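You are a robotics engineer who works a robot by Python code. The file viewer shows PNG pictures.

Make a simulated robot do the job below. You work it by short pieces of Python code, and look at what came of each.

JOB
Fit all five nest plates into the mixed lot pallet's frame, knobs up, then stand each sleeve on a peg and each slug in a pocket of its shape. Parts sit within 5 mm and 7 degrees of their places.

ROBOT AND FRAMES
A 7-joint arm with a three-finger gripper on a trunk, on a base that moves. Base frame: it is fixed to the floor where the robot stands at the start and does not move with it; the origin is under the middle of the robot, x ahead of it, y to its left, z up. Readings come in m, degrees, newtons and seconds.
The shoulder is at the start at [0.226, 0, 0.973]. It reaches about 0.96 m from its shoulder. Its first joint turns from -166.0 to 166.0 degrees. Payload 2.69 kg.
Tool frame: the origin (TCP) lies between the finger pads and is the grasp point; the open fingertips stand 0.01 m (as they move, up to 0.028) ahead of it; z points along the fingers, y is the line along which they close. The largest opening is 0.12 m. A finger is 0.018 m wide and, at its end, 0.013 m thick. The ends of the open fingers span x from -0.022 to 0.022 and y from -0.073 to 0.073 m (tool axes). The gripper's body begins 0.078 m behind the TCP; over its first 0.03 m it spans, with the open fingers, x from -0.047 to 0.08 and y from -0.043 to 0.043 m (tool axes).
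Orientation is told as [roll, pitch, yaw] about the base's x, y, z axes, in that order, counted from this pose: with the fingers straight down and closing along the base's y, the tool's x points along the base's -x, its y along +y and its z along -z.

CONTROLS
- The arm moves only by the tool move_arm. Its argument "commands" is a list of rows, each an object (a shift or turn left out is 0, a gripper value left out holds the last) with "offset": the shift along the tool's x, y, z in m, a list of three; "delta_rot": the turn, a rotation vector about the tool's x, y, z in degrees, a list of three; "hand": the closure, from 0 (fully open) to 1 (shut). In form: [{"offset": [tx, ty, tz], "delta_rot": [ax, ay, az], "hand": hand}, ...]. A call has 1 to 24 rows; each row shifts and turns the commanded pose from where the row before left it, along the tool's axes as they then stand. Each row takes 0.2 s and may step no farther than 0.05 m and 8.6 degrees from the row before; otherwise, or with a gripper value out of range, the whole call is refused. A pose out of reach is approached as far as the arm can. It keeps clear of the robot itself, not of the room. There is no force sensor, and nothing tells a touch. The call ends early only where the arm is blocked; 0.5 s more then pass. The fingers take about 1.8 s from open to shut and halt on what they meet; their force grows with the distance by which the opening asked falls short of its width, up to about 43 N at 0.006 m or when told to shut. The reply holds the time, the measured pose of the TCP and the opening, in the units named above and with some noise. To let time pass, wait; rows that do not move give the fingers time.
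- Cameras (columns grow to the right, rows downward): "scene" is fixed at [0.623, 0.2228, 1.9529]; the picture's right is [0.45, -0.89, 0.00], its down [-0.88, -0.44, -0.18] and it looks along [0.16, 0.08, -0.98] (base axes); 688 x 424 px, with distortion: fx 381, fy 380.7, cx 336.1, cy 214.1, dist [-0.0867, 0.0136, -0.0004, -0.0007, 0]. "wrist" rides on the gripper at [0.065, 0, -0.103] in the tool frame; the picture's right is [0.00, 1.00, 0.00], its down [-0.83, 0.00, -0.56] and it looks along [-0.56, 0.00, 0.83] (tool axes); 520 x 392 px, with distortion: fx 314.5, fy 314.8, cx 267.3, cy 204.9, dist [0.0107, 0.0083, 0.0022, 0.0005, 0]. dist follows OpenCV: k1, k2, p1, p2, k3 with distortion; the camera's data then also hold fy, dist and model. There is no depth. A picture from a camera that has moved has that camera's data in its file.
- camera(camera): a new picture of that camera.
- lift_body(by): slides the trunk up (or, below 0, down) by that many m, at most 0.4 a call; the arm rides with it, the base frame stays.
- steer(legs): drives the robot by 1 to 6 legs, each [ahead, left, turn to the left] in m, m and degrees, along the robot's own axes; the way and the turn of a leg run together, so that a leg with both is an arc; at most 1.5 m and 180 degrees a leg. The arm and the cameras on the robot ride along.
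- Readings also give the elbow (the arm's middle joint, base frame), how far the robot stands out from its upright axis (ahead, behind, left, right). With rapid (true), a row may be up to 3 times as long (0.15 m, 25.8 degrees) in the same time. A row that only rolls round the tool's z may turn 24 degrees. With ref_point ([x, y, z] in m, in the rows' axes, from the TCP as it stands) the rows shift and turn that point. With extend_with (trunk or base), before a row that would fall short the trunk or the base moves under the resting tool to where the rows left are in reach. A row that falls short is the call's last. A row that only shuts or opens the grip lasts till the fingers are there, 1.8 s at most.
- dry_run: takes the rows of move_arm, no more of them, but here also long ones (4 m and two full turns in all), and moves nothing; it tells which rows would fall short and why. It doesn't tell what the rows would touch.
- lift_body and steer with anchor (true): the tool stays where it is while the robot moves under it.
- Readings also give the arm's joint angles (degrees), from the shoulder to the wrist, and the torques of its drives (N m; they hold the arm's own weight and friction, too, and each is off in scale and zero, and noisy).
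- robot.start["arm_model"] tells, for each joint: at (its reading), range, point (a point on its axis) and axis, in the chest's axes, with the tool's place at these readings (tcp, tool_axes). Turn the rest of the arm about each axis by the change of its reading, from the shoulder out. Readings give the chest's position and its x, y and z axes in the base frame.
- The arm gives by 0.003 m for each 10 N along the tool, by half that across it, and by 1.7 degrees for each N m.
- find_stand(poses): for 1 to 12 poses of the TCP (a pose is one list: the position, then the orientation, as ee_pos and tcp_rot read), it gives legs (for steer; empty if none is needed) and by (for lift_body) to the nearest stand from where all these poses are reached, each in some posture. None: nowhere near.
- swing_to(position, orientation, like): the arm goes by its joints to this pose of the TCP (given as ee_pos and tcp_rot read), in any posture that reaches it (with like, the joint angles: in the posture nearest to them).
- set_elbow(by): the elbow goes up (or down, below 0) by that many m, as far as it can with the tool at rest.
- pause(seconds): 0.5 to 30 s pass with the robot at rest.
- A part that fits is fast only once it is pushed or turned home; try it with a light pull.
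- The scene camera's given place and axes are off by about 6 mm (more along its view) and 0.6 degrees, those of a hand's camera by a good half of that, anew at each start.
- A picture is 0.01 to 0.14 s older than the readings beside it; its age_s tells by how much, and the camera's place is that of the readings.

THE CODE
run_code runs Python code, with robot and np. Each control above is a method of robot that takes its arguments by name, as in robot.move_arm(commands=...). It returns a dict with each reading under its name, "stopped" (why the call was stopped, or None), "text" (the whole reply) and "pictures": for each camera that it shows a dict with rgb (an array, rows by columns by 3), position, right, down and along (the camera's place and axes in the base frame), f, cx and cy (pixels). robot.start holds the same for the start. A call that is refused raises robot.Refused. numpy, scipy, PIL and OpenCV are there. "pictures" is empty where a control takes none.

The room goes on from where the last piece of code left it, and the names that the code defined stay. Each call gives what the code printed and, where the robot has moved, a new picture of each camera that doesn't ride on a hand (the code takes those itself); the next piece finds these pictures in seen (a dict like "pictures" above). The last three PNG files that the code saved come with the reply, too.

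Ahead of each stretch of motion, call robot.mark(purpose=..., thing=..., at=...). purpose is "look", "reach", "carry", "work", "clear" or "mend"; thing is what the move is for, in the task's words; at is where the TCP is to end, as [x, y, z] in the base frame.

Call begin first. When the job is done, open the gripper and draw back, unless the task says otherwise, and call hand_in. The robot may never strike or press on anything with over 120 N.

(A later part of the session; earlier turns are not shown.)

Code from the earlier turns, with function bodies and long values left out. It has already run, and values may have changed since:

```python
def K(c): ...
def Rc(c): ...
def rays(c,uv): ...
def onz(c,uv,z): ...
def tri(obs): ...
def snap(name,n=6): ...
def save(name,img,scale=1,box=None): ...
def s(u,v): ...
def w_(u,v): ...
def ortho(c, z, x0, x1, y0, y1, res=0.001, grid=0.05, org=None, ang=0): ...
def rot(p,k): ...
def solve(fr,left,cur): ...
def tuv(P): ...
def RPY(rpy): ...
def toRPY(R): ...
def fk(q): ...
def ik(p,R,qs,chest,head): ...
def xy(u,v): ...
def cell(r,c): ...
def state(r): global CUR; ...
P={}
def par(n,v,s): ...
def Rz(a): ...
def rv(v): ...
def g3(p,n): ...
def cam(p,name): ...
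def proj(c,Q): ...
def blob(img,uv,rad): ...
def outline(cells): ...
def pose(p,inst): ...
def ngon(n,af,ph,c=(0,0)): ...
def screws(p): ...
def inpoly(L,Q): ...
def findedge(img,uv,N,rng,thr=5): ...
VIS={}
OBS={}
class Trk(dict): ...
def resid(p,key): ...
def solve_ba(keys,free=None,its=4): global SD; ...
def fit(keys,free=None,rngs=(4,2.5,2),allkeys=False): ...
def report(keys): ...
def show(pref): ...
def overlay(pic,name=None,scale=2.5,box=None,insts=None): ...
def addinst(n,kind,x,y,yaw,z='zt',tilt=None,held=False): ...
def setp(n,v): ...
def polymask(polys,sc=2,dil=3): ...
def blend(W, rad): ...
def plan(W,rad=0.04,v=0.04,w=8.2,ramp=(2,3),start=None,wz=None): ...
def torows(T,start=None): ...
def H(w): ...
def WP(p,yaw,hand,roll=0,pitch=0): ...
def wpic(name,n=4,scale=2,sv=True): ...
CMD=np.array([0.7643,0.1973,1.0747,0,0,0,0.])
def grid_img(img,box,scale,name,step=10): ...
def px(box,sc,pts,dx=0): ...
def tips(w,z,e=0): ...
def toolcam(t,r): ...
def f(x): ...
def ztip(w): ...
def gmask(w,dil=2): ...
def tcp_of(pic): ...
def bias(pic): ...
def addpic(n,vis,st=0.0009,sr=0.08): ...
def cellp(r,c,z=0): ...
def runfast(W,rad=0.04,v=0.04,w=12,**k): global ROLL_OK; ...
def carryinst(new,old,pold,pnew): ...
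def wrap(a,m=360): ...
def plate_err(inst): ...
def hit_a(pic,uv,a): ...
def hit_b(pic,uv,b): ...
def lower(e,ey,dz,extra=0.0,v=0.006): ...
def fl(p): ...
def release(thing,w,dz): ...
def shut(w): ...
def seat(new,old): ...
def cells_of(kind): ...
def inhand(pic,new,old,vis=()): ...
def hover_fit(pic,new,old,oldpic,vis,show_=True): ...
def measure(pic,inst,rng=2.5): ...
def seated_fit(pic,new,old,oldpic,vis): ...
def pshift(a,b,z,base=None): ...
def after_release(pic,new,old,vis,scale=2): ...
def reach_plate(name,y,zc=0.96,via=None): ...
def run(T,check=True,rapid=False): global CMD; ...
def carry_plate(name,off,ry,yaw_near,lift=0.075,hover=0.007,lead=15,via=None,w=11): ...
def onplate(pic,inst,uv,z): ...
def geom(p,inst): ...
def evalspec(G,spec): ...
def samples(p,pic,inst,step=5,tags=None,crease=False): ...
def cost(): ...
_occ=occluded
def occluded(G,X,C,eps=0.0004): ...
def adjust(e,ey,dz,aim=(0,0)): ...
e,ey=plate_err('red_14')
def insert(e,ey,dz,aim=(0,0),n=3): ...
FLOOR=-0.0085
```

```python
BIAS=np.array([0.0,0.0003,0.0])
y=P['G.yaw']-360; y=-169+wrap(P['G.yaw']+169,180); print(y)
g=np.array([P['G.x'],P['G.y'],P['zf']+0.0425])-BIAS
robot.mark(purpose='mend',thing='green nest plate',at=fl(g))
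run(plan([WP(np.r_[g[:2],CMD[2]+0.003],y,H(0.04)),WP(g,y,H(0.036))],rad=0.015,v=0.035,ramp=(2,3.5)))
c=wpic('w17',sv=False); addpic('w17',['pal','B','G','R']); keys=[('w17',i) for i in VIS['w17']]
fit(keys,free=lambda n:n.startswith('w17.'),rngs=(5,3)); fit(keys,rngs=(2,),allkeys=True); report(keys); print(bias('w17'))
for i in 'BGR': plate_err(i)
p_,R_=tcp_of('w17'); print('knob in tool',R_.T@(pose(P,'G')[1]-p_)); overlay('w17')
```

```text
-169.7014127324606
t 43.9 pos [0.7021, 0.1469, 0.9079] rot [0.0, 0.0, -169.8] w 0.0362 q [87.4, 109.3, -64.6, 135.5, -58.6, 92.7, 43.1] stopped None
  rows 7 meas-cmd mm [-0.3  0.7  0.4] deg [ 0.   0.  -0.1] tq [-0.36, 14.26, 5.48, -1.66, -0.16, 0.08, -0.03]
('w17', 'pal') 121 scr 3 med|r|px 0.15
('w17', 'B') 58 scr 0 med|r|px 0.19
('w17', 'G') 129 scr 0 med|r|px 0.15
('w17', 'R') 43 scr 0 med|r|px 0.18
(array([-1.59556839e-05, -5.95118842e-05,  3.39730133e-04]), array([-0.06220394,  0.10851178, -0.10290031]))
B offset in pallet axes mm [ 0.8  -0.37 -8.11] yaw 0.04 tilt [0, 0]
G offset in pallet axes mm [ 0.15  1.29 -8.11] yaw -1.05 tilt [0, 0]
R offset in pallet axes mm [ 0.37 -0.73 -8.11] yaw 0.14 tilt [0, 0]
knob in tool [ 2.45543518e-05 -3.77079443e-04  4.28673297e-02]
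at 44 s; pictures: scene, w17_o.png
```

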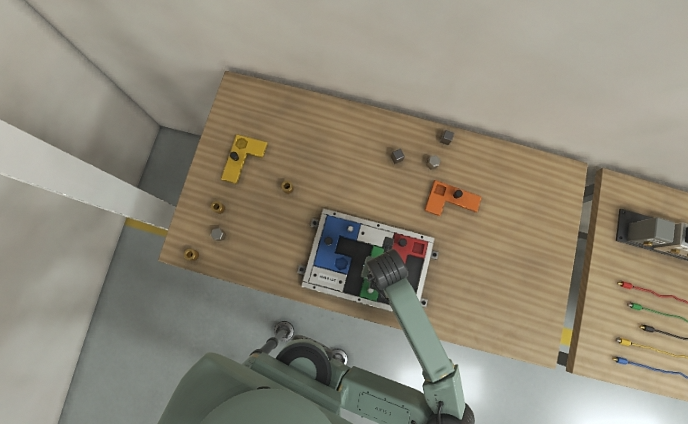

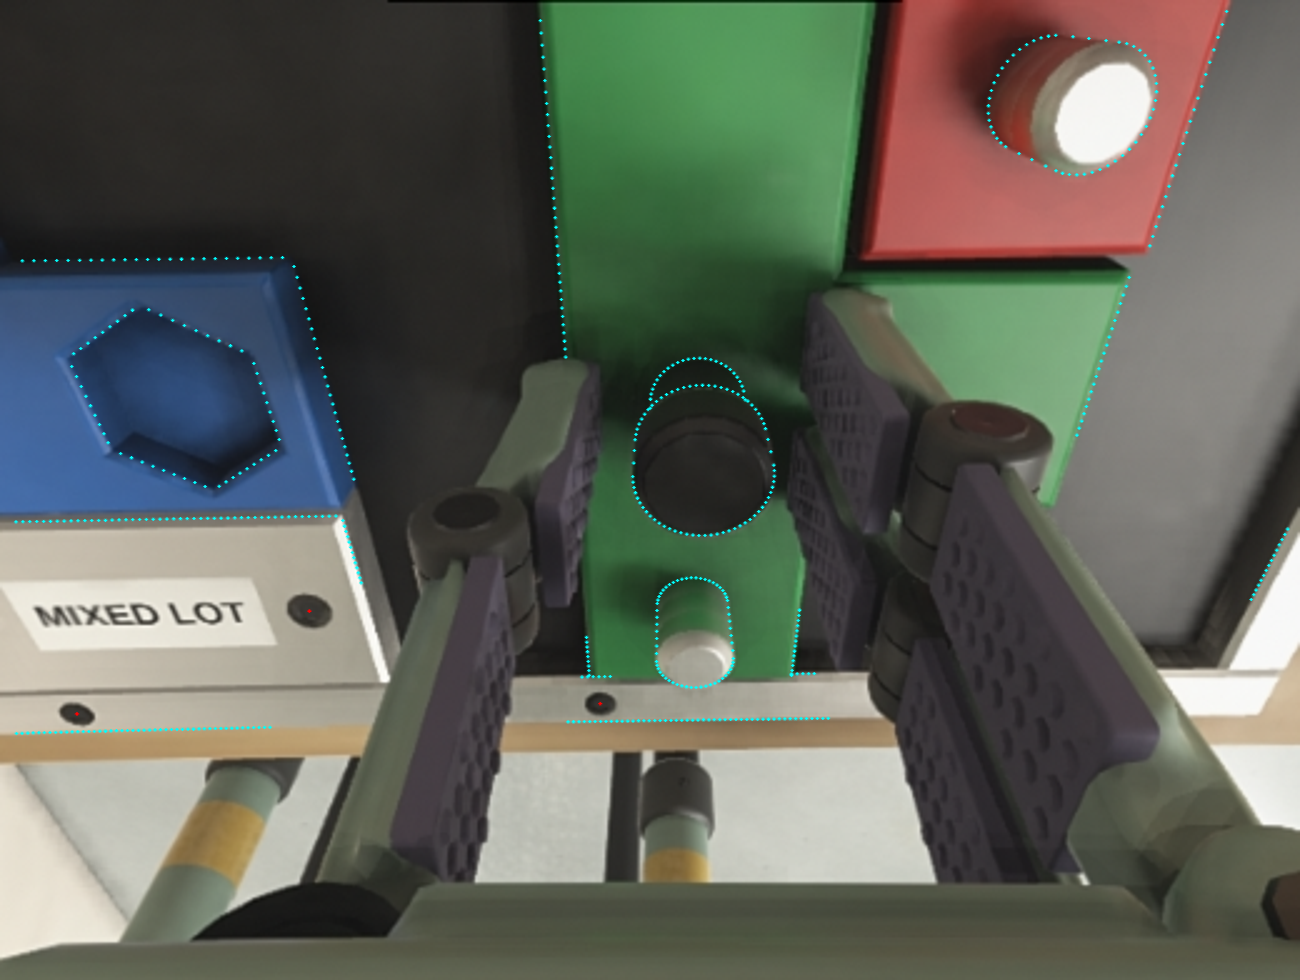

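```python
a=CMD.copy(); a[6]=H(0.014)
b=pshift(0.2,-0.5,0,a); b[5]+=0.55
c_=pshift(0.35,-0.9,0,a); c_[5]+=1.1
run([a,b,c_],check=False)
c=wpic('w18'); addinst('G2','green',P['G.x'],P['G.y']-0.0015,P['G.yaw']+1,z='zf'); addpic('w18',['pal','B','G2','R']); keys=[('w18',i) for i in VIS['w18']]
fit(keys,free=lambda n:n.startswith(('w18.','G2.')),rngs=(5,3,2)); report(keys); print(bias('w18')); plate_err('G2');
```

```text
t 45.4 pos [0.7021, 0.1469, 0.9078] rot [0.0, -0.1, -168.7] w 0.0214 q [87.3, 109.1, -64.5, 135.5, -58.7, 92.9, 42.1] stopped None
  rows 3 meas-cmd mm [-0.8  1.5  0.3] deg [-0.02  0.1  -0.1 ] tq [-1.05, 14.54, 5.94, -1.64, -0.13, 0.31, -0.04]
('w18', 'pal') 107 scr 2 med|r|px 0.16
('w18', 'B') 57 scr 0 med|r|px 0.21
('w18', 'G2') 89 scr 0 med|r|px 0.12
('w18', 'R') 44 scr 0 med|r|px 0.18
(array([-0.00059926,  0.00058537,  0.00016752]), array([-0.03258272,  0.07083378, -0.28672937]))
G2 offset in pallet axes mm [ 0.01  0.56 -8.11] yaw -0.07 tilt [0, 0]
at 45 s; pictures: scene, w18.png
```

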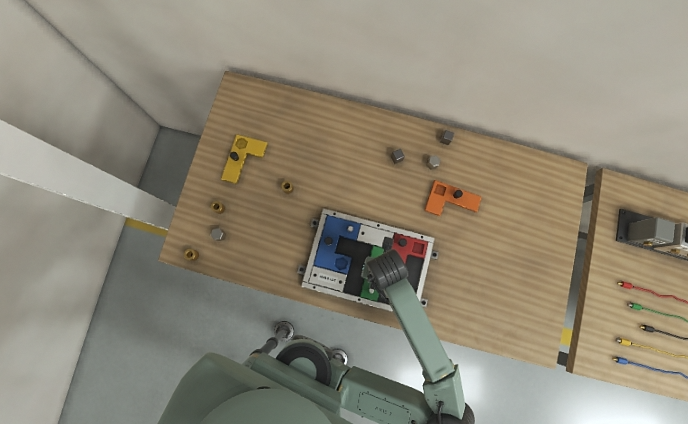

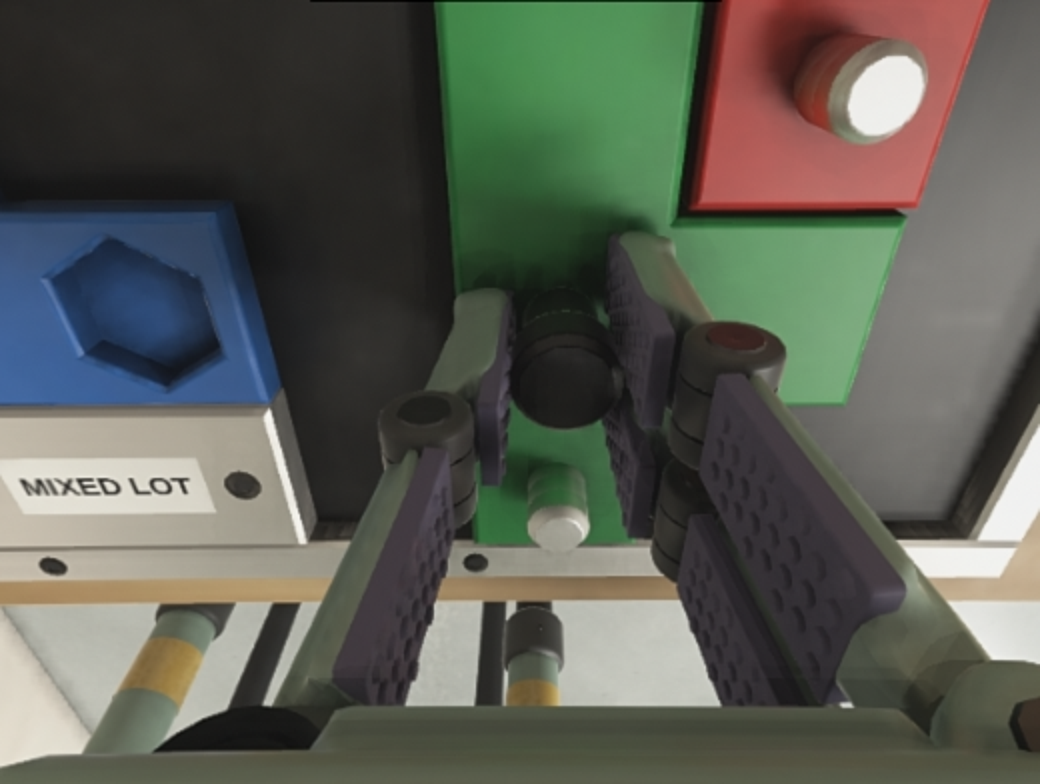

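```python
def release(thing,w,dz,pre=()):
    robot.mark(purpose='clear',thing=thing,at=fl(CMD[:3]+[0,0,dz]))
    a=(pre[-1] if len(pre) else CMD).copy(); a[6]=H(w); b=a.copy(); b[2]+=dz
    return run(list(pre)+[a]+list(plan([b],start=a,v=0.025,ramp=(2,1.5))),check=False)
release('green nest plate',0.038,0.045,pre=[pshift(0.3,-0.7,0)])
after_release('w19','G3','G2',['B','R'],scale=2.5)
for i in ('B','G3','R'): plate_err(i)
show(['orange.'])
```

```text
t 47.3 pos [0.7019, 0.1463, 0.952] rot [-0.1, -0.1, -168.5] w 0.0384 q [87.2, 111.5, -59.0, 130.9, -53.5, 97.0, 40.7] stopped None
  rows 6 meas-cmd mm [-1.4  1.5 -0.5] deg [0.08 0.12 0.1 ] tq [-0.25, 14.17, 5.95, -2.24, 0.0, 0.31, -0.03]
('w19', 'pal') 178 scr 4 med|r|px 0.10
('w19', 'G3') 120 scr 0 med|r|px 0.12
('w19', 'B') 60 scr 0 med|r|px 0.19
('w19', 'R') 35 scr 0 med|r|px 0.14
(array([-0.00011161,  0.00090827, -0.00014675]), array([-0.0794329 ,  0.09275262,  0.04758515]))
B offset in pallet axes mm [ 0.72 -0.33 -8.15] yaw 0.06 tilt [0, 0]
G3 offset in pallet axes mm [ 0.56 -0.1  -8.15] yaw 0.23 tilt [0, 0]
R offset in pallet axes mm [ 0.32 -0.76 -8.15] yaw 0.1 tilt [0, 0]
orange.x=1.0176(0.0005); orange.y=0.0252(0.0005); orange.yaw=6.1648(0.1990)
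at 47 s; pictures: scene, w19_o.png
```

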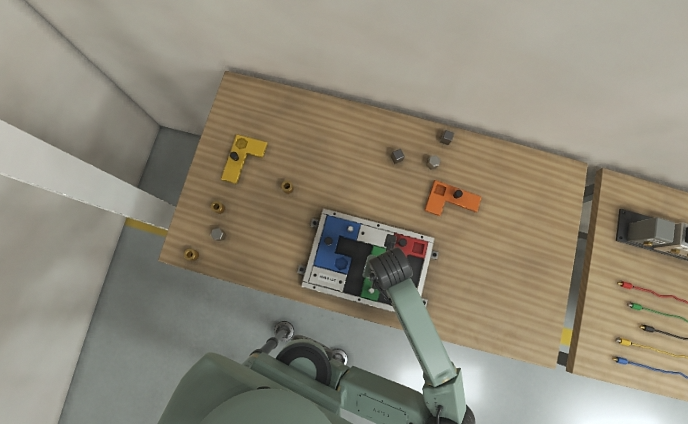

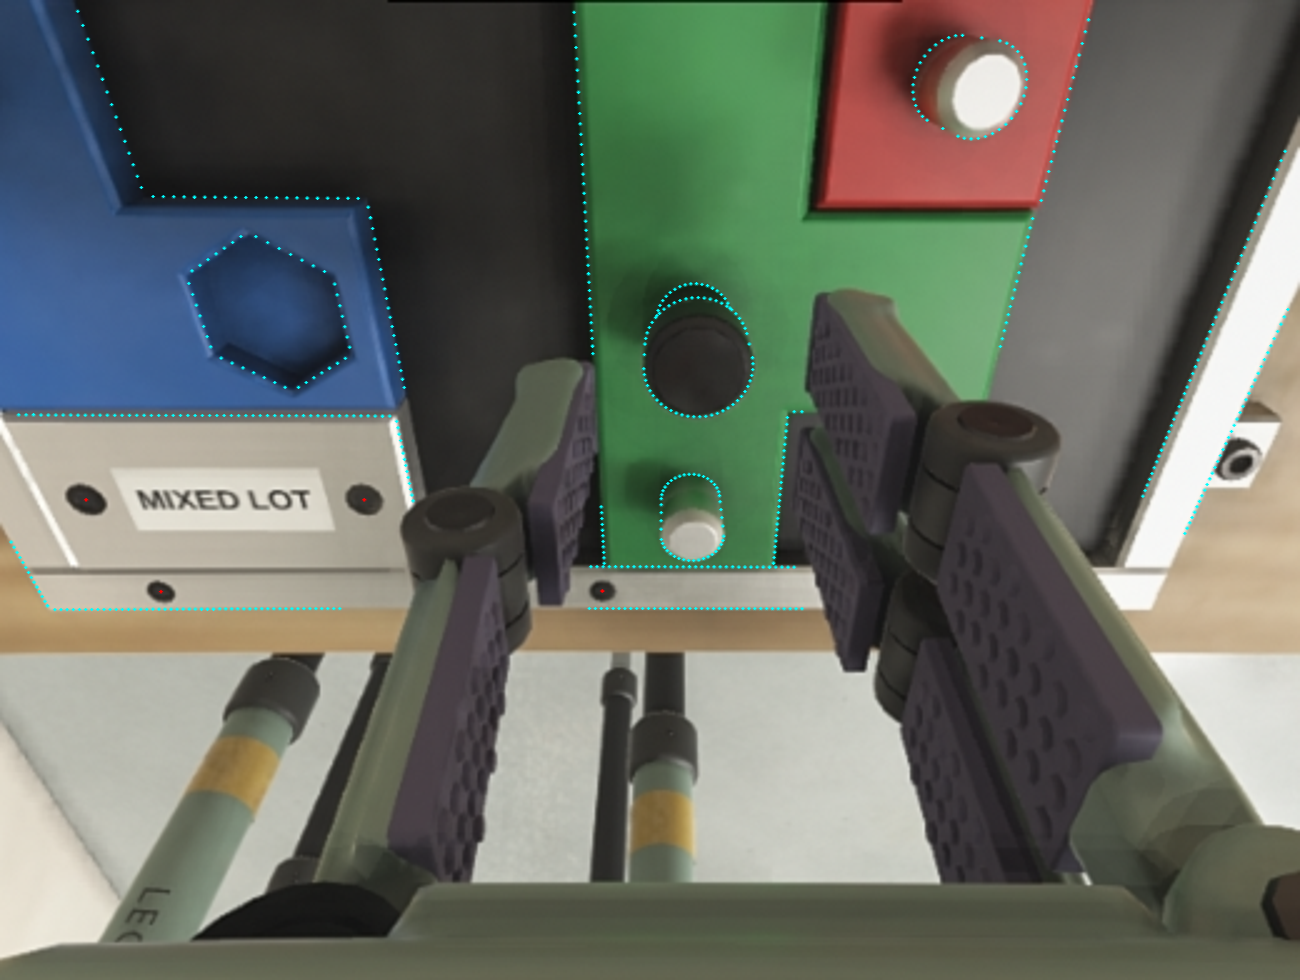

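```python
BIAS=np.array([0.0,0.0005,-0.0004])
reach_plate('orange',P['orange.yaw']-180,zc=0.96); c=wpic('w20')
off,ry=inhand('w20','orange_20','orange')
```

```text
t 50.2 pos [1.0172, 0.025, 0.8907] rot [0.0, 0.1, -174.0] w 0.04 q [50.5, 105.5, -88.9, 64.7, -76.4, 97.4, 9.2] stopped None
  rows 12 meas-cmd mm [-0.4  0.3 -0.1] deg [ 0.01 -0.1  -0.16] tq [-0.21, 27.59, 6.49, 0.43, -0.18, -0.02, 0.01]
t 51.3 pos [1.0169, 0.025, 0.8905] rot [0.0, 0.1, -174.1] w 0.0208 q [50.6, 105.5, -88.9, 64.8, -76.4, 97.3, 9.3] stopped None
  rows 1 meas-cmd mm [-0.7  0.3 -0.3] deg [ 0.01 -0.1  -0.26] tq [-0.56, 26.28, 6.12, 0.13, 0.07, 0.28, -0.07]
('w20', 'orange_20') 172 scr 0 med|r|px 0.23
in hand mm [1.000e-02 3.000e-02 4.207e+01] rel yaw 179.46
at 51 s; pictures: scene, w20.png
```

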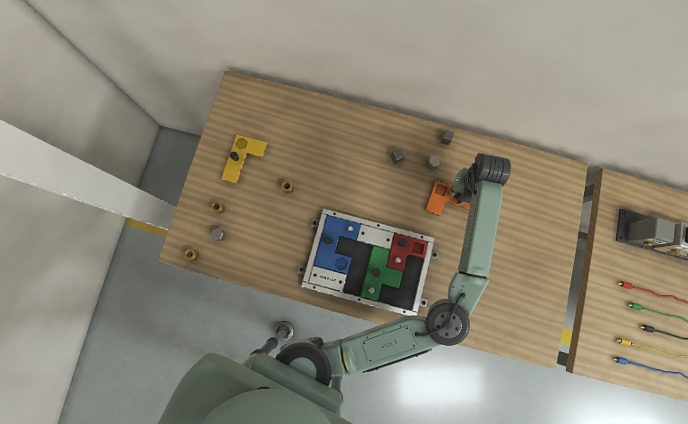

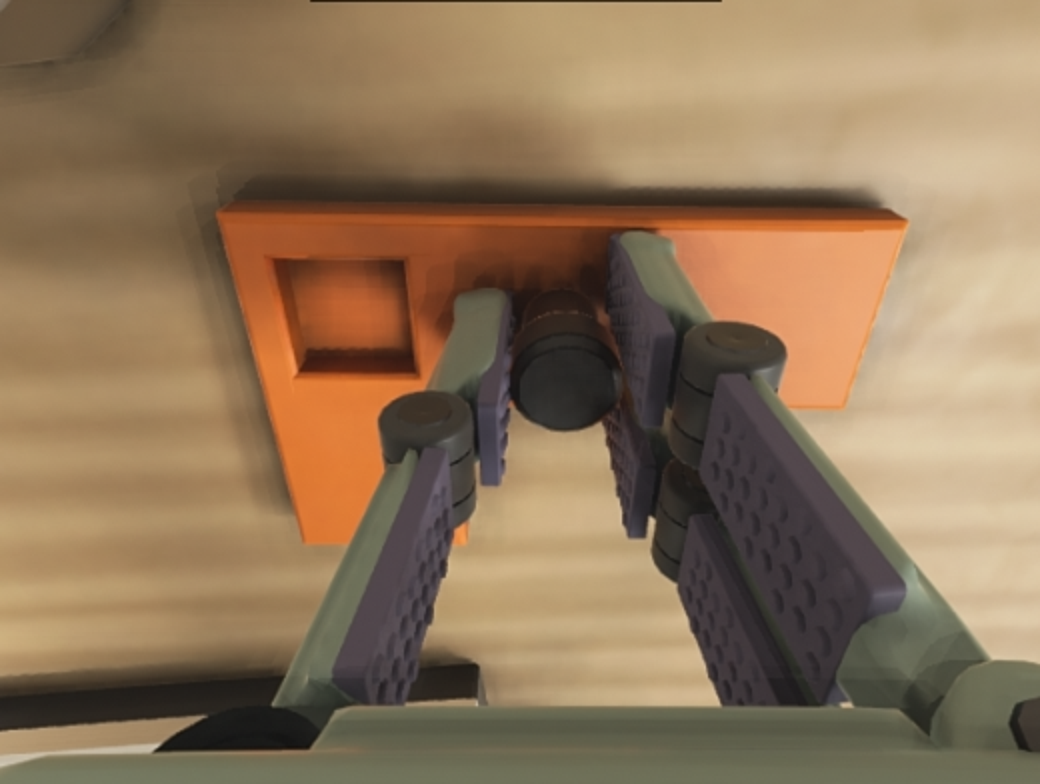

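```python
BIAS=np.array([-0.0006,0.0005,0.0])
T=carry_plate('orange',off,ry,-258,lift=0.078,hover=0.0095,lead=6,w=8.5); print(np.round(T[:,[0,1,2,5]],3).tolist())
run(T)
hover_fit('w21','orange_21','orange_20','w20',['B','G3','R']); e,ey=plate_err('orange_21')
for i in ('B','G3','R'): plate_err(i)
```

```text
16
[[1.018, 0.025, 0.906, -174.993], [1.018, 0.025, 0.942, -177.805], [0.997, 0.035, 0.969, -184.694], [0.964, 0.053, 0.969, -192.817], [0.93, 0.07, 0.969, -200.94], [0.896, 0.088, 0.969, -209.064], [0.862, 0.106, 0.969, -217.187], [0.829, 0.123, 0.969, -225.31], [0.795, 0.141, 0.969, -233.433], [0.761, 0.158, 0.969, -241.556], [0.727, 0.176, 0.969, -249.679], [0.695, 0.193, 0.96, -257.478], [0.693, 0.194, 0.943, -257.924], [0.693, 0.194, 0.932, -257.924], [0.693, 0.194, 0.927, -257.924], [0.693, 0.194, 0.925, -257.924]]
t 54.8 pos [0.6931, 0.1953, 0.924] rot [-0.1, 0.2, 102.1] w 0.0208 q [79.1, 109.4, -60.4, 136.3, -55.5, 94.8, 141.7] stopped None
  rows 16 meas-cmd mm [-0.   1.5 -0.7] deg [-0.17 -0.14  0.02] tq [-0.14, 14.06, 5.79, -2.22, -0.06, 0.12, -0.07]
('w21', 'pal') 183 scr 2 med|r|px 0.15
('w21', 'orange_21') 179 scr 0 med|r|px 0.14
('w21', 'B') 32 scr 0 med|r|px 0.15
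('w21', 'G3') 100 scr 0 med|r|px 0.19
('w21', 'R') 0 scr 0 med|r|px -1.00
bias (array([-3.79892492e-05,  8.65505146e-04, -8.88063543e-04]), array([-0.21252329,  0.04396571,  0.10614165]))
in hand mm [ 0.12  0.25 41.99] rel yaw 179.46
orange_21 offset in pallet axes mm [ 0.32 -0.06  8.73] yaw 0.27 tilt [np.float64(-0.11), np.float64(-0.29)]
B offset in pallet axes mm [ 0.67 -0.28 -8.18] yaw 0.08 tilt [0, 0]
G3 offset in pallet axes mm [ 0.38 -0.13 -8.18] yaw 0.17 tilt [0, 0]
R offset in pallet axes mm [ 0.27 -0.82 -8.18] yaw 0.08 tilt [0, 0]
at 55 s; pictures: scene, w21_o.png
```

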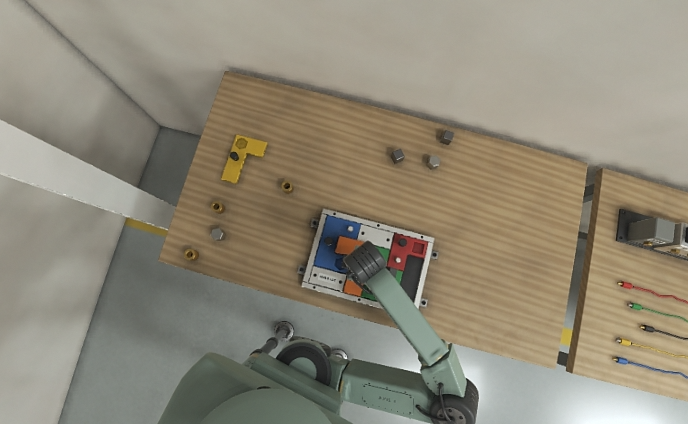

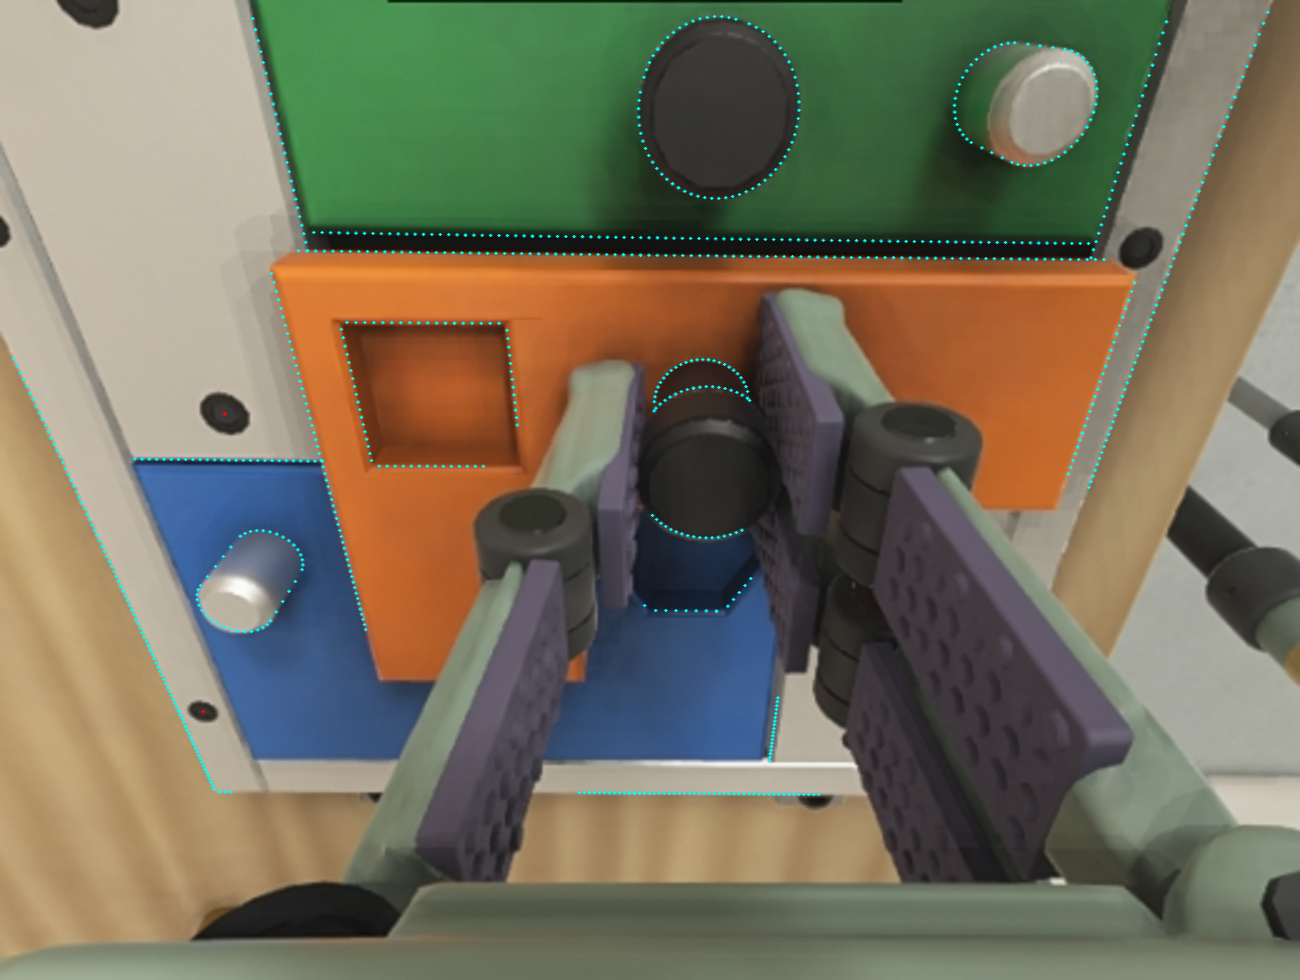

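```python
def quick(pic,new,old,oldpic,vis,sv=True):
    # camera pose from the fixed things; held part assumed unmoved in the hand, tested by its residual
    c=wpic(pic,sv=sv); addpic(pic,['pal',new]+list(vis)); carryinst(new,old,oldpic,pic)
    keys=[(pic,i) for i in ['pal']+list(vis)]
    fit(keys,free=lambda n:n.startswith(pic+'.'),rngs=(5,3,2)); carryinst(new,old,oldpic,pic)
    measure(pic,new,rng=4); r=resid(P,(pic,new))*0.6; del OBS[(pic,new)]
    b=bias(pic); b0=bias(oldpic)
    print('held resid px med %.2f p90 %.2f'%(np.median(np.abs(r)),np.percentile(np.abs(r),90)),'bias change mm',np.round((b[0]-b0[0])*1000,2),'deg',np.round(b[1]-b0[1],2))
a=CMD.copy(); a[5]-=0.17; T=[]
for dz in (0.003,0.006,0.009): b=a.copy(); b[2]-=dz; T.append(b)
run(T,check=False)
quick('w22','orange_22','orange_21','w21',['B','G3']); e,ey=plate_err('orange_22')
```

```text
t 55.9 pos [0.6917, 0.1941, 0.9164] rot [0.0, 0.3, 101.6] w 0.0208 q [79.3, 109.1, -61.5, 137.1, -56.4, 94.0, 142.2] stopped None
  rows 3 meas-cmd mm [-1.4  0.3  0.7] deg [-0.29 -0.06 -0.31] tq [-0.76, 14.69, 5.53, -2.21, 0.08, 0.09, 0.0]
held resid px med 0.15 p90 0.48 bias change mm [-0.5  -0.86  0.79] deg [ 0.07  0.01 -0.3 ]
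orange_22 offset in pallet axes mm [-0.34 -0.76  0.53] yaw -0.21 tilt [np.float64(-0.05), np.float64(-0.28)]
at 56 s; pictures: scene, w22.png
```

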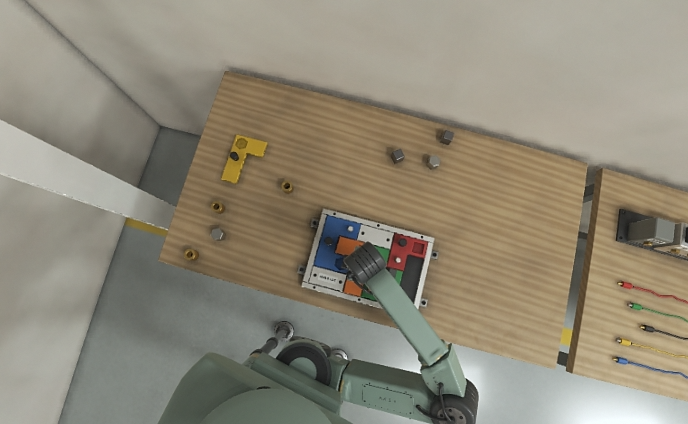

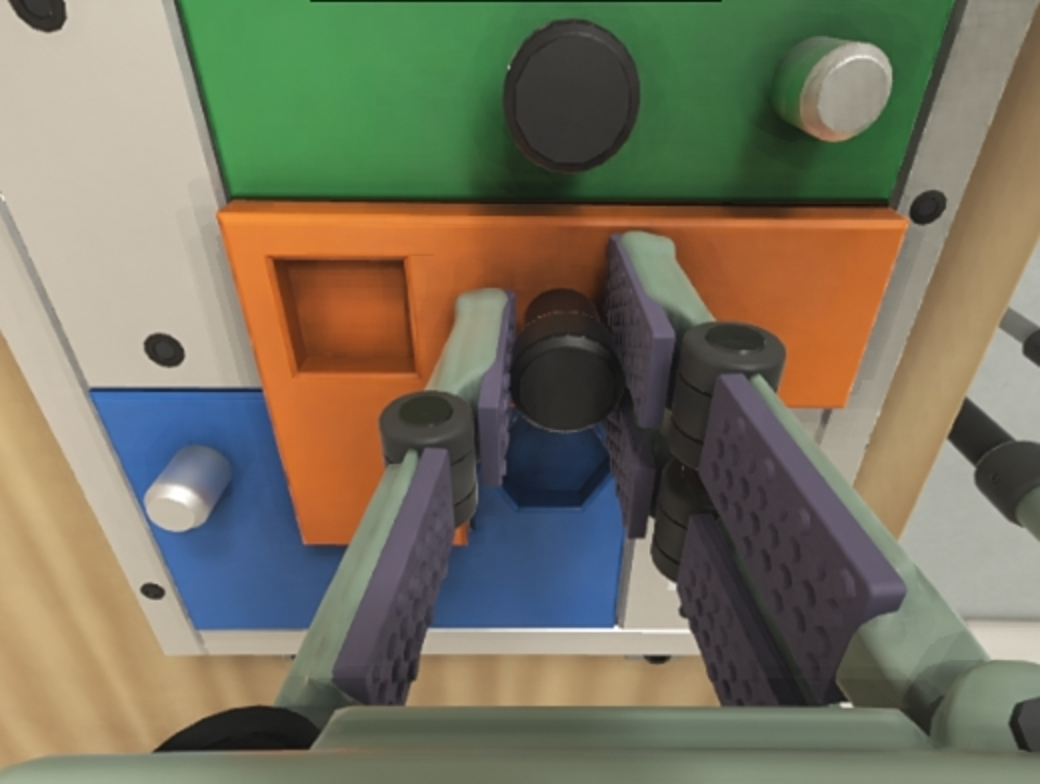

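```python
run([pshift(0.6,0.5,-2.5),pshift(0.7,0.6,-6.5),pshift(0.7,0.6,-9.5)],check=False)
quick('w23','orange_23','orange_22','w22',['B','G3']); e,ey=plate_err('orange_23')
```

```text
t 56.7 pos [0.6927, 0.1964, 0.907] rot [0.1, 0.2, 101.6] w 0.0208 q [79.1, 108.8, -62.9, 137.8, -57.6, 93.0, 142.5] stopped None
  rows 3 meas-cmd mm [-1.   1.9  0.8] deg [-0.22  0.06 -0.31] tq [0.06, 13.88, 5.73, -1.74, 0.11, 0.08, -0.04]
held resid px med 0.20 p90 0.73 bias change mm [0.22 0.86 0.43] deg [ 0.01  0.09 -0.02]
orange_23 offset in pallet axes mm [ 0.68  0.66 -8.55] yaw -0.22 tilt [np.float64(-0.04), np.float64(-0.18)]
at 57 s; pictures: scene, w23.png
```

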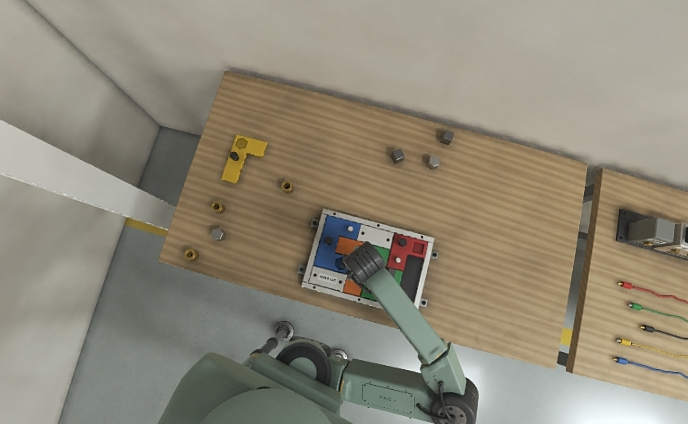

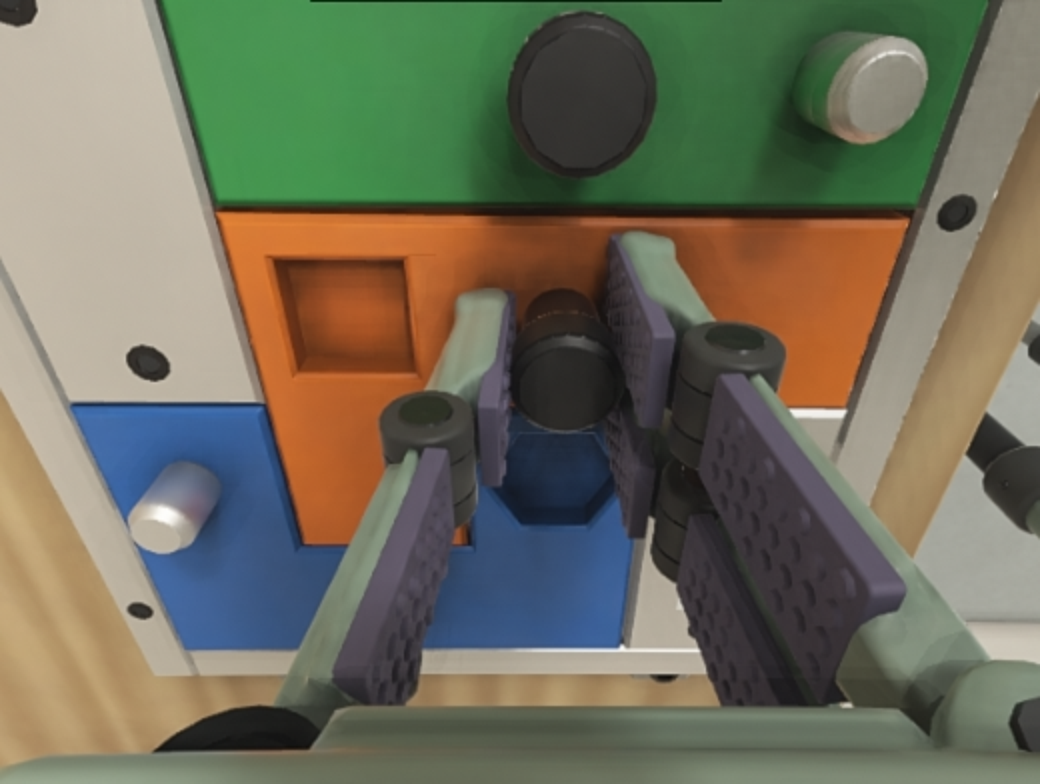

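```python
release('orange nest plate',0.038,0.045)
after_release('w24','O','orange_23',['B','G3'],scale=2)
for i in ('B','G3','O'): plate_err(i)
show(['yellow.'])
BIAS=np.array([0.0,0.0005,-0.0004])
g=np.array([P['yellow.x'],P['yellow.y'],P['zt']+0.0425])-BIAS; y=P['yellow.yaw']-270
robot.mark(purpose='reach',thing='yellow nest plate',at=fl(g))
run(plan([WP((CMD[:3]+g)/2*[1,1,0]+[0,0,0.97],y,H(0.045)),WP(np.r_[g[:2],0.94],y,H(0.045))],rad=0.15,v=0.048,ramp=(2,3)))
c=wpic('w25')
```

```text
t 58.6 pos [0.6918, 0.1959, 0.9504] rot [0.1, 0.2, 101.6] w 0.038 q [79.4, 111.4, -57.1, 133.5, -51.9, 96.7, 141.1] stopped None
  rows 5 meas-cmd mm [-1.9  1.4 -0.8] deg [-0.22  0.06 -0.31] tq [-0.76, 14.33, 5.07, -2.39, -0.09, 0.26, -0.04]
('w24', 'pal') 230 scr 4 med|r|px 0.15
('w24', 'O') 76 scr 0 med|r|px 0.17
('w24', 'B') 46 scr 0 med|r|px 0.12
('w24', 'G3') 53 scr 0 med|r|px 0.16
(array([-1.53219276e-03,  7.38475884e-04, -6.21848865e-05]), array([-0.08348861,  0.10007737, -0.28107452]))
B offset in pallet axes mm [ 0.63 -0.22 -8.19] yaw 0.11 tilt [0, 0]
G3 offset in pallet axes mm [ 0.27 -0.12 -8.19] yaw 0.19 tilt [0, 0]
O offset in pallet axes mm [ 0.9   0.65 -8.19] yaw -0.15 tilt [0, 0]
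yellow.x=0.8261(0.0009); yellow.y=0.6711(0.0009); yellow.yaw=10.6665(0.4702)
t 61.7 pos [0.8263, 0.6732, 0.9378] rot [0.2, 0.3, 100.7] w 0.0439 q [-15.1, 113.6, -93.8, 63.1, -67.1, 97.5, 158.2] stopped None
  rows 13 meas-cmd mm [ 0.2  2.6 -2.2] deg [-0.33  0.14  0.03] tq [-0.31, 28.55, 6.59, -0.68, -0.1, 0.15, 0.02]
at 62 s; pictures: scene, w24_o.png, w25.png
```

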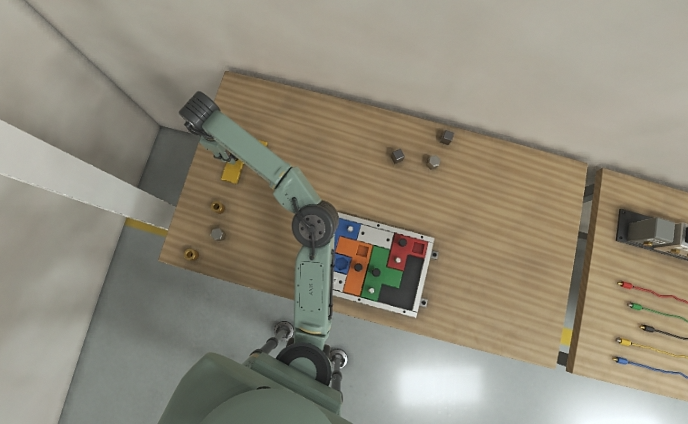

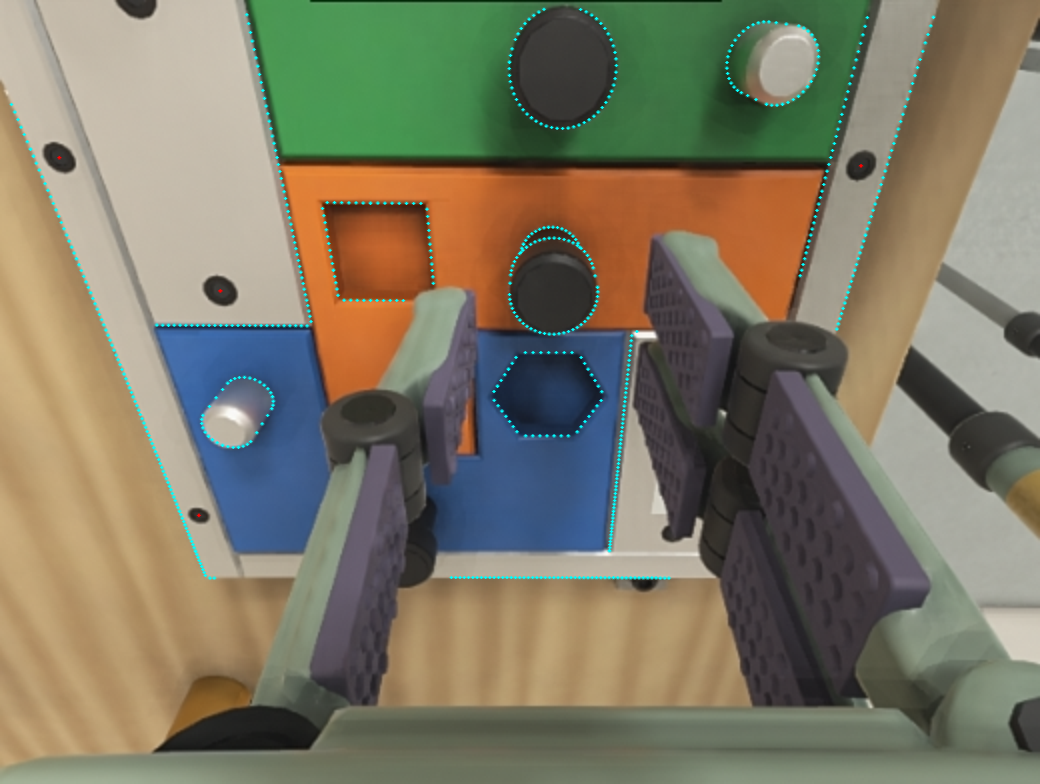

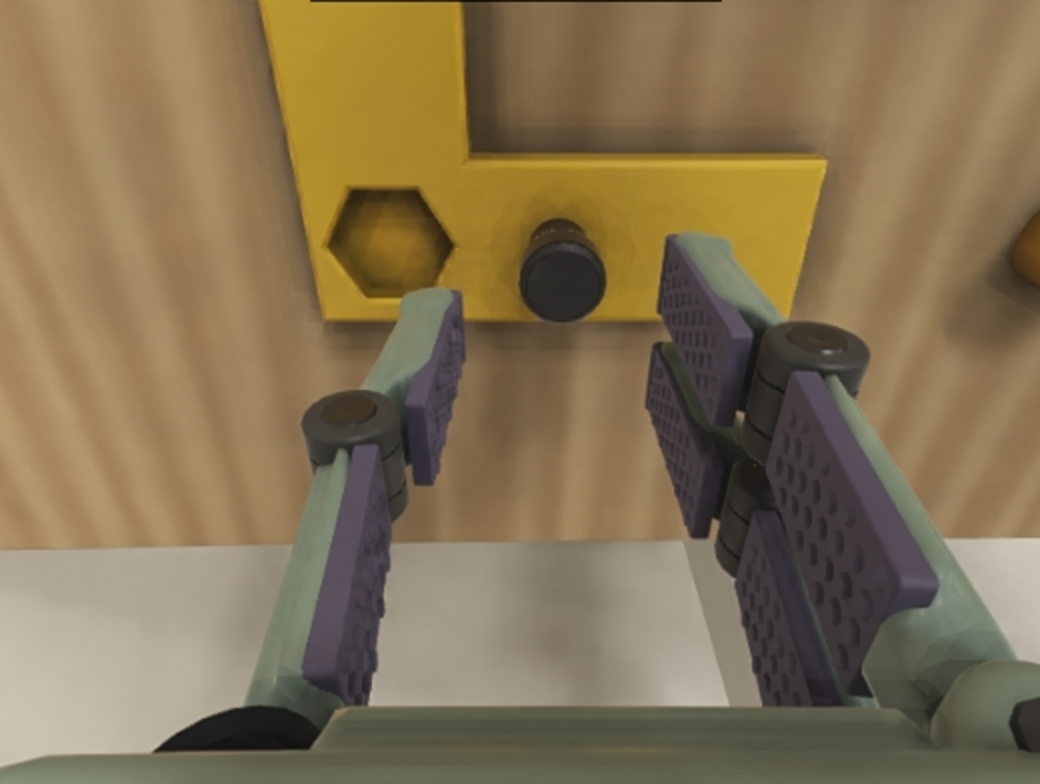

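```python
addpic('w25',['yellow']); keys=[('w25','yellow')]
fit(keys,free=lambda n:n.startswith('yellow.'),rngs=(8,5,3)); fit(keys,rngs=(2,),allkeys=True); report(keys); show(['yellow.','yellow_ph','hxp']); b,br=bias('w25'); print(b,br)
g=np.array([P['yellow.x'],P['yellow.y'],P['zt']+0.042])-b; y=P['yellow.yaw']-270-br[2]; print(g-CMD[:3])
run(plan([WP(g+[0,0,0.025],y,H(0.042)),WP(g,y,H(0.038))],rad=0.01,v=0.022))
shut(0.008); c=wpic('w26'); off,ry=inhand('w26','yellow_26','yellow')
```

```text
('w25', 'yellow') 170 scr 0 med|r|px 0.14
hxp=0.0332(0.0001); yellow_ph=30.0978(0.7223); yellow.x=0.8252(0.0007); yellow.y=0.6706(0.0007); yellow.yaw=10.7504(0.1242)
[ 0.00030876  0.00184346 -0.00173493] [-0.10632027  0.23902026  0.00358803]
[-0.00116356 -0.00180946 -0.04844711]
t 63.1 pos [0.8243, 0.6695, 0.8917] rot [0.1, 0.2, 100.7] w 0.0383 q [-13.1, 110.6, -95.5, 68.4, -68.8, 92.9, 160.4] stopped None
  rows 5 meas-cmd mm [-0.6  0.8  0.1] deg [-0.22  0.06 -0.05] tq [0.0, 27.57, 6.66, -0.67, -0.14, 0.07, -0.01]
t 64.1 pos [0.8253, 0.6699, 0.8929] rot [0.1, 0.2, 100.7] w 0.0212 q [-13.0, 109.6, -94.1, 68.5, -70.2, 93.6, 160.7] stopped None
  rows 1 meas-cmd mm [0.4 1.2 1.3] deg [-0.22  0.06 -0.05] tq [-0.63, 27.29, 6.38, -0.6, -0.15, 0.11, 0.01]
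('w26', 'yellow_26') 183 scr 0 med|r|px 0.15
in hand mm [-0.34 -0.05 43.84] rel yaw -90.19
at 64 s; pictures: scene, w26.png
```

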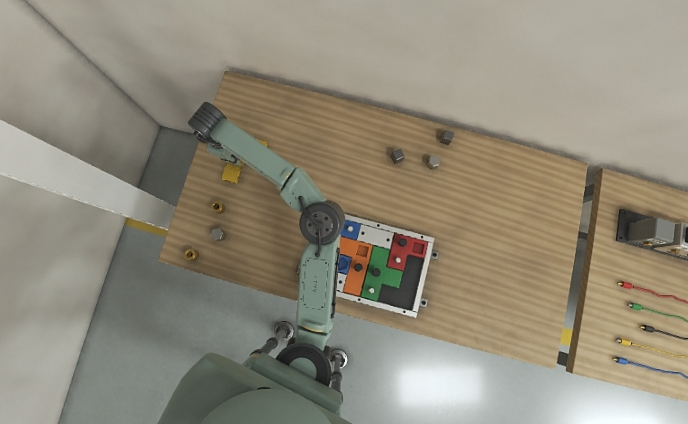

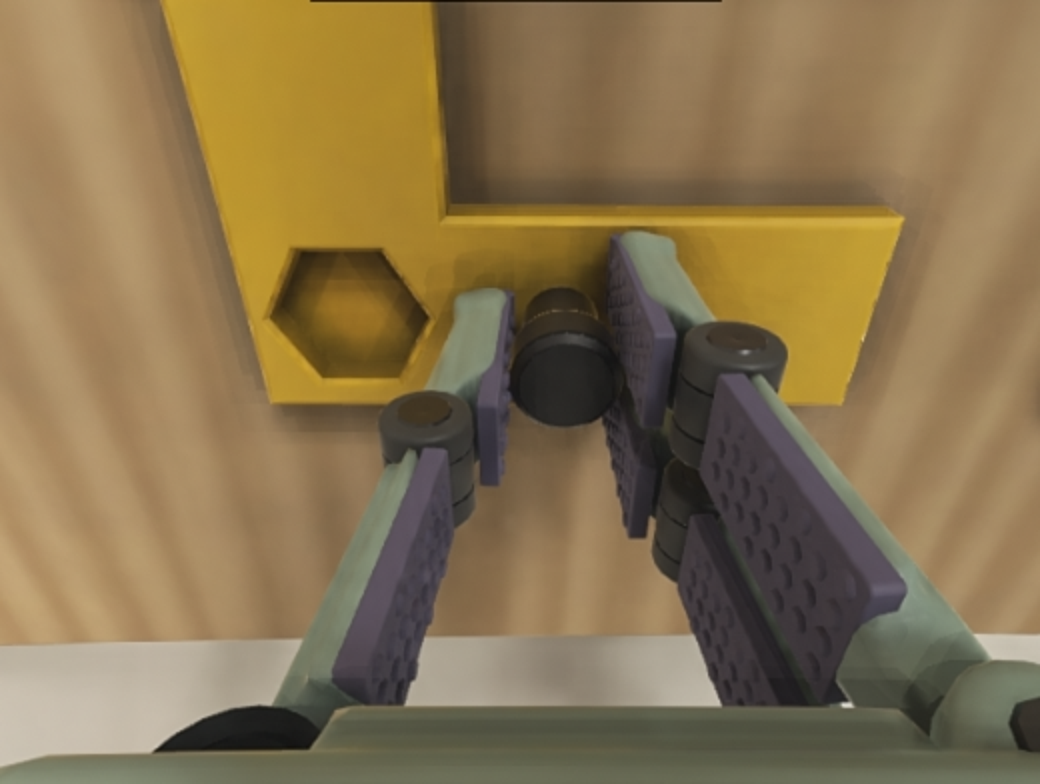

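```python
BIAS=np.array([-0.0005,0.0007,0.0])
T=carry_plate('yellow',off,ry,-78,lift=0.078,hover=0.0095,lead=10,w=11); print(np.round(T[:,[0,1,2,5]],3).tolist())
assert len(T)<=24
run(T,rapid=True)
hover_fit('w27','yellow_27','yellow_26','w26',['G3','R']); e,ey=plate_err('yellow_27')
for i in ('G3','R'): plate_err(i)
```

```text
22
[[0.825, 0.669, 0.907, -257.25], [0.825, 0.669, 0.945, -252.383], [0.821, 0.644, 0.97, -242.371], [0.814, 0.604, 0.97, -231.46], [0.808, 0.564, 0.97, -220.549], [0.801, 0.525, 0.97, -209.638], [0.795, 0.485, 0.97, -198.727], [0.788, 0.445, 0.97, -187.816], [0.782, 0.406, 0.97, -176.905], [0.775, 0.366, 0.97, -165.994], [0.769, 0.326, 0.97, -155.083], [0.762, 0.287, 0.97, -144.172], [0.756, 0.247, 0.97, -133.261], [0.749, 0.207, 0.97, -122.35], [0.743, 0.168, 0.97, -111.439], [0.736, 0.128, 0.97, -100.528], [0.729, 0.088, 0.97, -89.617], [0.723, 0.049, 0.962, -78.995], [0.723, 0.047, 0.944, -78.241], [0.723, 0.047, 0.933, -78.241], [0.723, 0.047, 0.928, -78.241], [0.723, 0.047, 0.926, -78.241]]
t 69.0 pos [0.721, 0.047, 0.9248] rot [0.0, -0.2, -78.3] w 0.0212 q [94.2, 104.3, -65.2, 125.4, -63.8, 101.0, -64.9] stopped None
  rows 22 meas-cmd mm [-1.7  0.2 -1.6] deg [-0.2  -0.04 -0.06] tq [-0.39, 16.72, 6.86, -1.12, -0.09, 0.05, -0.06]
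('w27', 'pal') 66 scr 0 med|r|px 0.18
('w27', 'yellow_27') 177 scr 0 med|r|px 0.23
('w27', 'G3') 17 scr 0 med|r|px 0.16
('w27', 'R') 79 scr 0 med|r|px 0.25
bias (array([-0.00057935,  0.00096488, -0.00028547]), array([-0.35696575, -0.0259826 , -0.069842  ]))
in hand mm [-0.3   0.1  43.94] rel yaw -90.09
yellow_27 offset in pallet axes mm [0.06 0.13 9.17] yaw 0.17 tilt [np.float64(-0.25), np.float64(0.01)]
G3 offset in pallet axes mm [ 0.27 -0.11 -8.18] yaw 0.19 tilt [0, 0]
R offset in pallet axes mm [ 0.24 -0.98 -8.18] yaw -0.07 tilt [0, 0]
at 69 s; pictures: scene, w27_o.png
```

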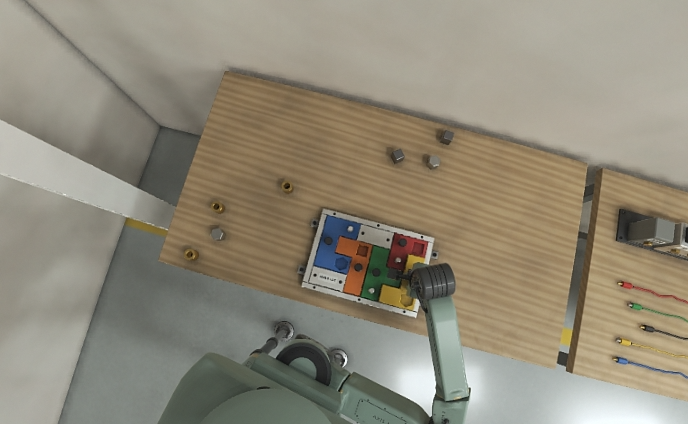

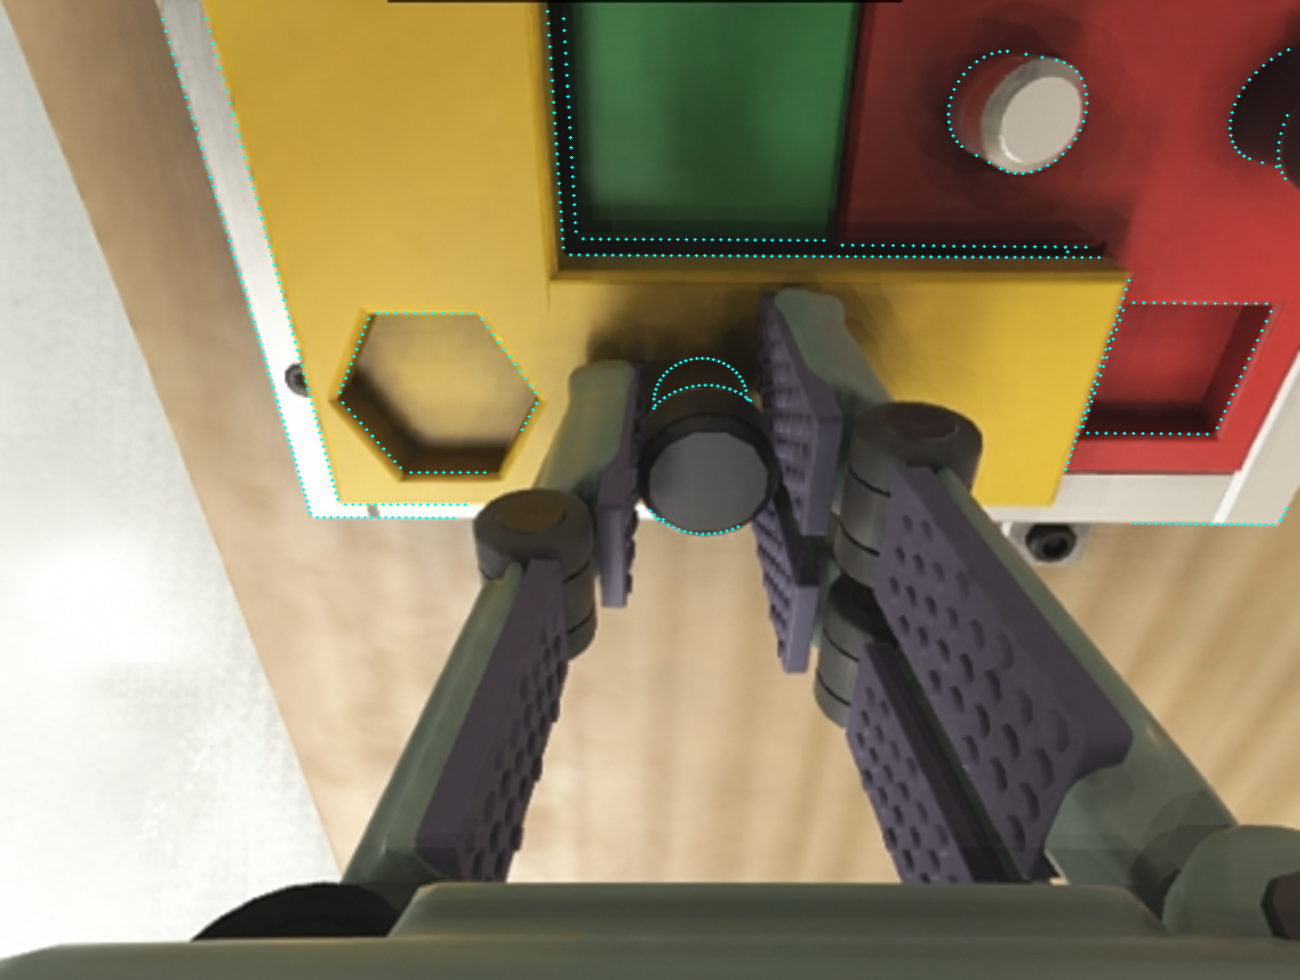

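```python
T=[pshift(0.1,-1.1,-1.5),pshift(0.1,-1.1,-4.5),pshift(0.1,-1.1,-7.0)]
for t in T: t[5]-=0.12
run(T,check=False)
quick('w28','yellow_28','yellow_27','w27',['G3','R']); e,ey=plate_err('yellow_28')
```

```text
t 69.8 pos [0.7235, 0.046, 0.9189] rot [0.1, -0.2, -78.3] w 0.0212 q [94.3, 103.8, -66.0, 125.7, -64.6, 100.5, -64.9] stopped None
  rows 3 meas-cmd mm [ 0.5  0.3 -0.5] deg [-0.18 -0.14  0.06] tq [-0.38, 17.18, 7.16, -1.27, -0.07, 0.1, 0.0]
<string>:64: RuntimeWarning: invalid value encountered in cast
held resid px med 0.22 p90 0.74 bias change mm [ 0.44 -0.02  0.4 ] deg [0.11 0.08 0.07]
yellow_28 offset in pallet axes mm [ 0.54 -0.98  2.57] yaw 0.13 tilt [np.float64(-0.14), np.float64(0.08)]
at 70 s; pictures: scene, w28.png
```

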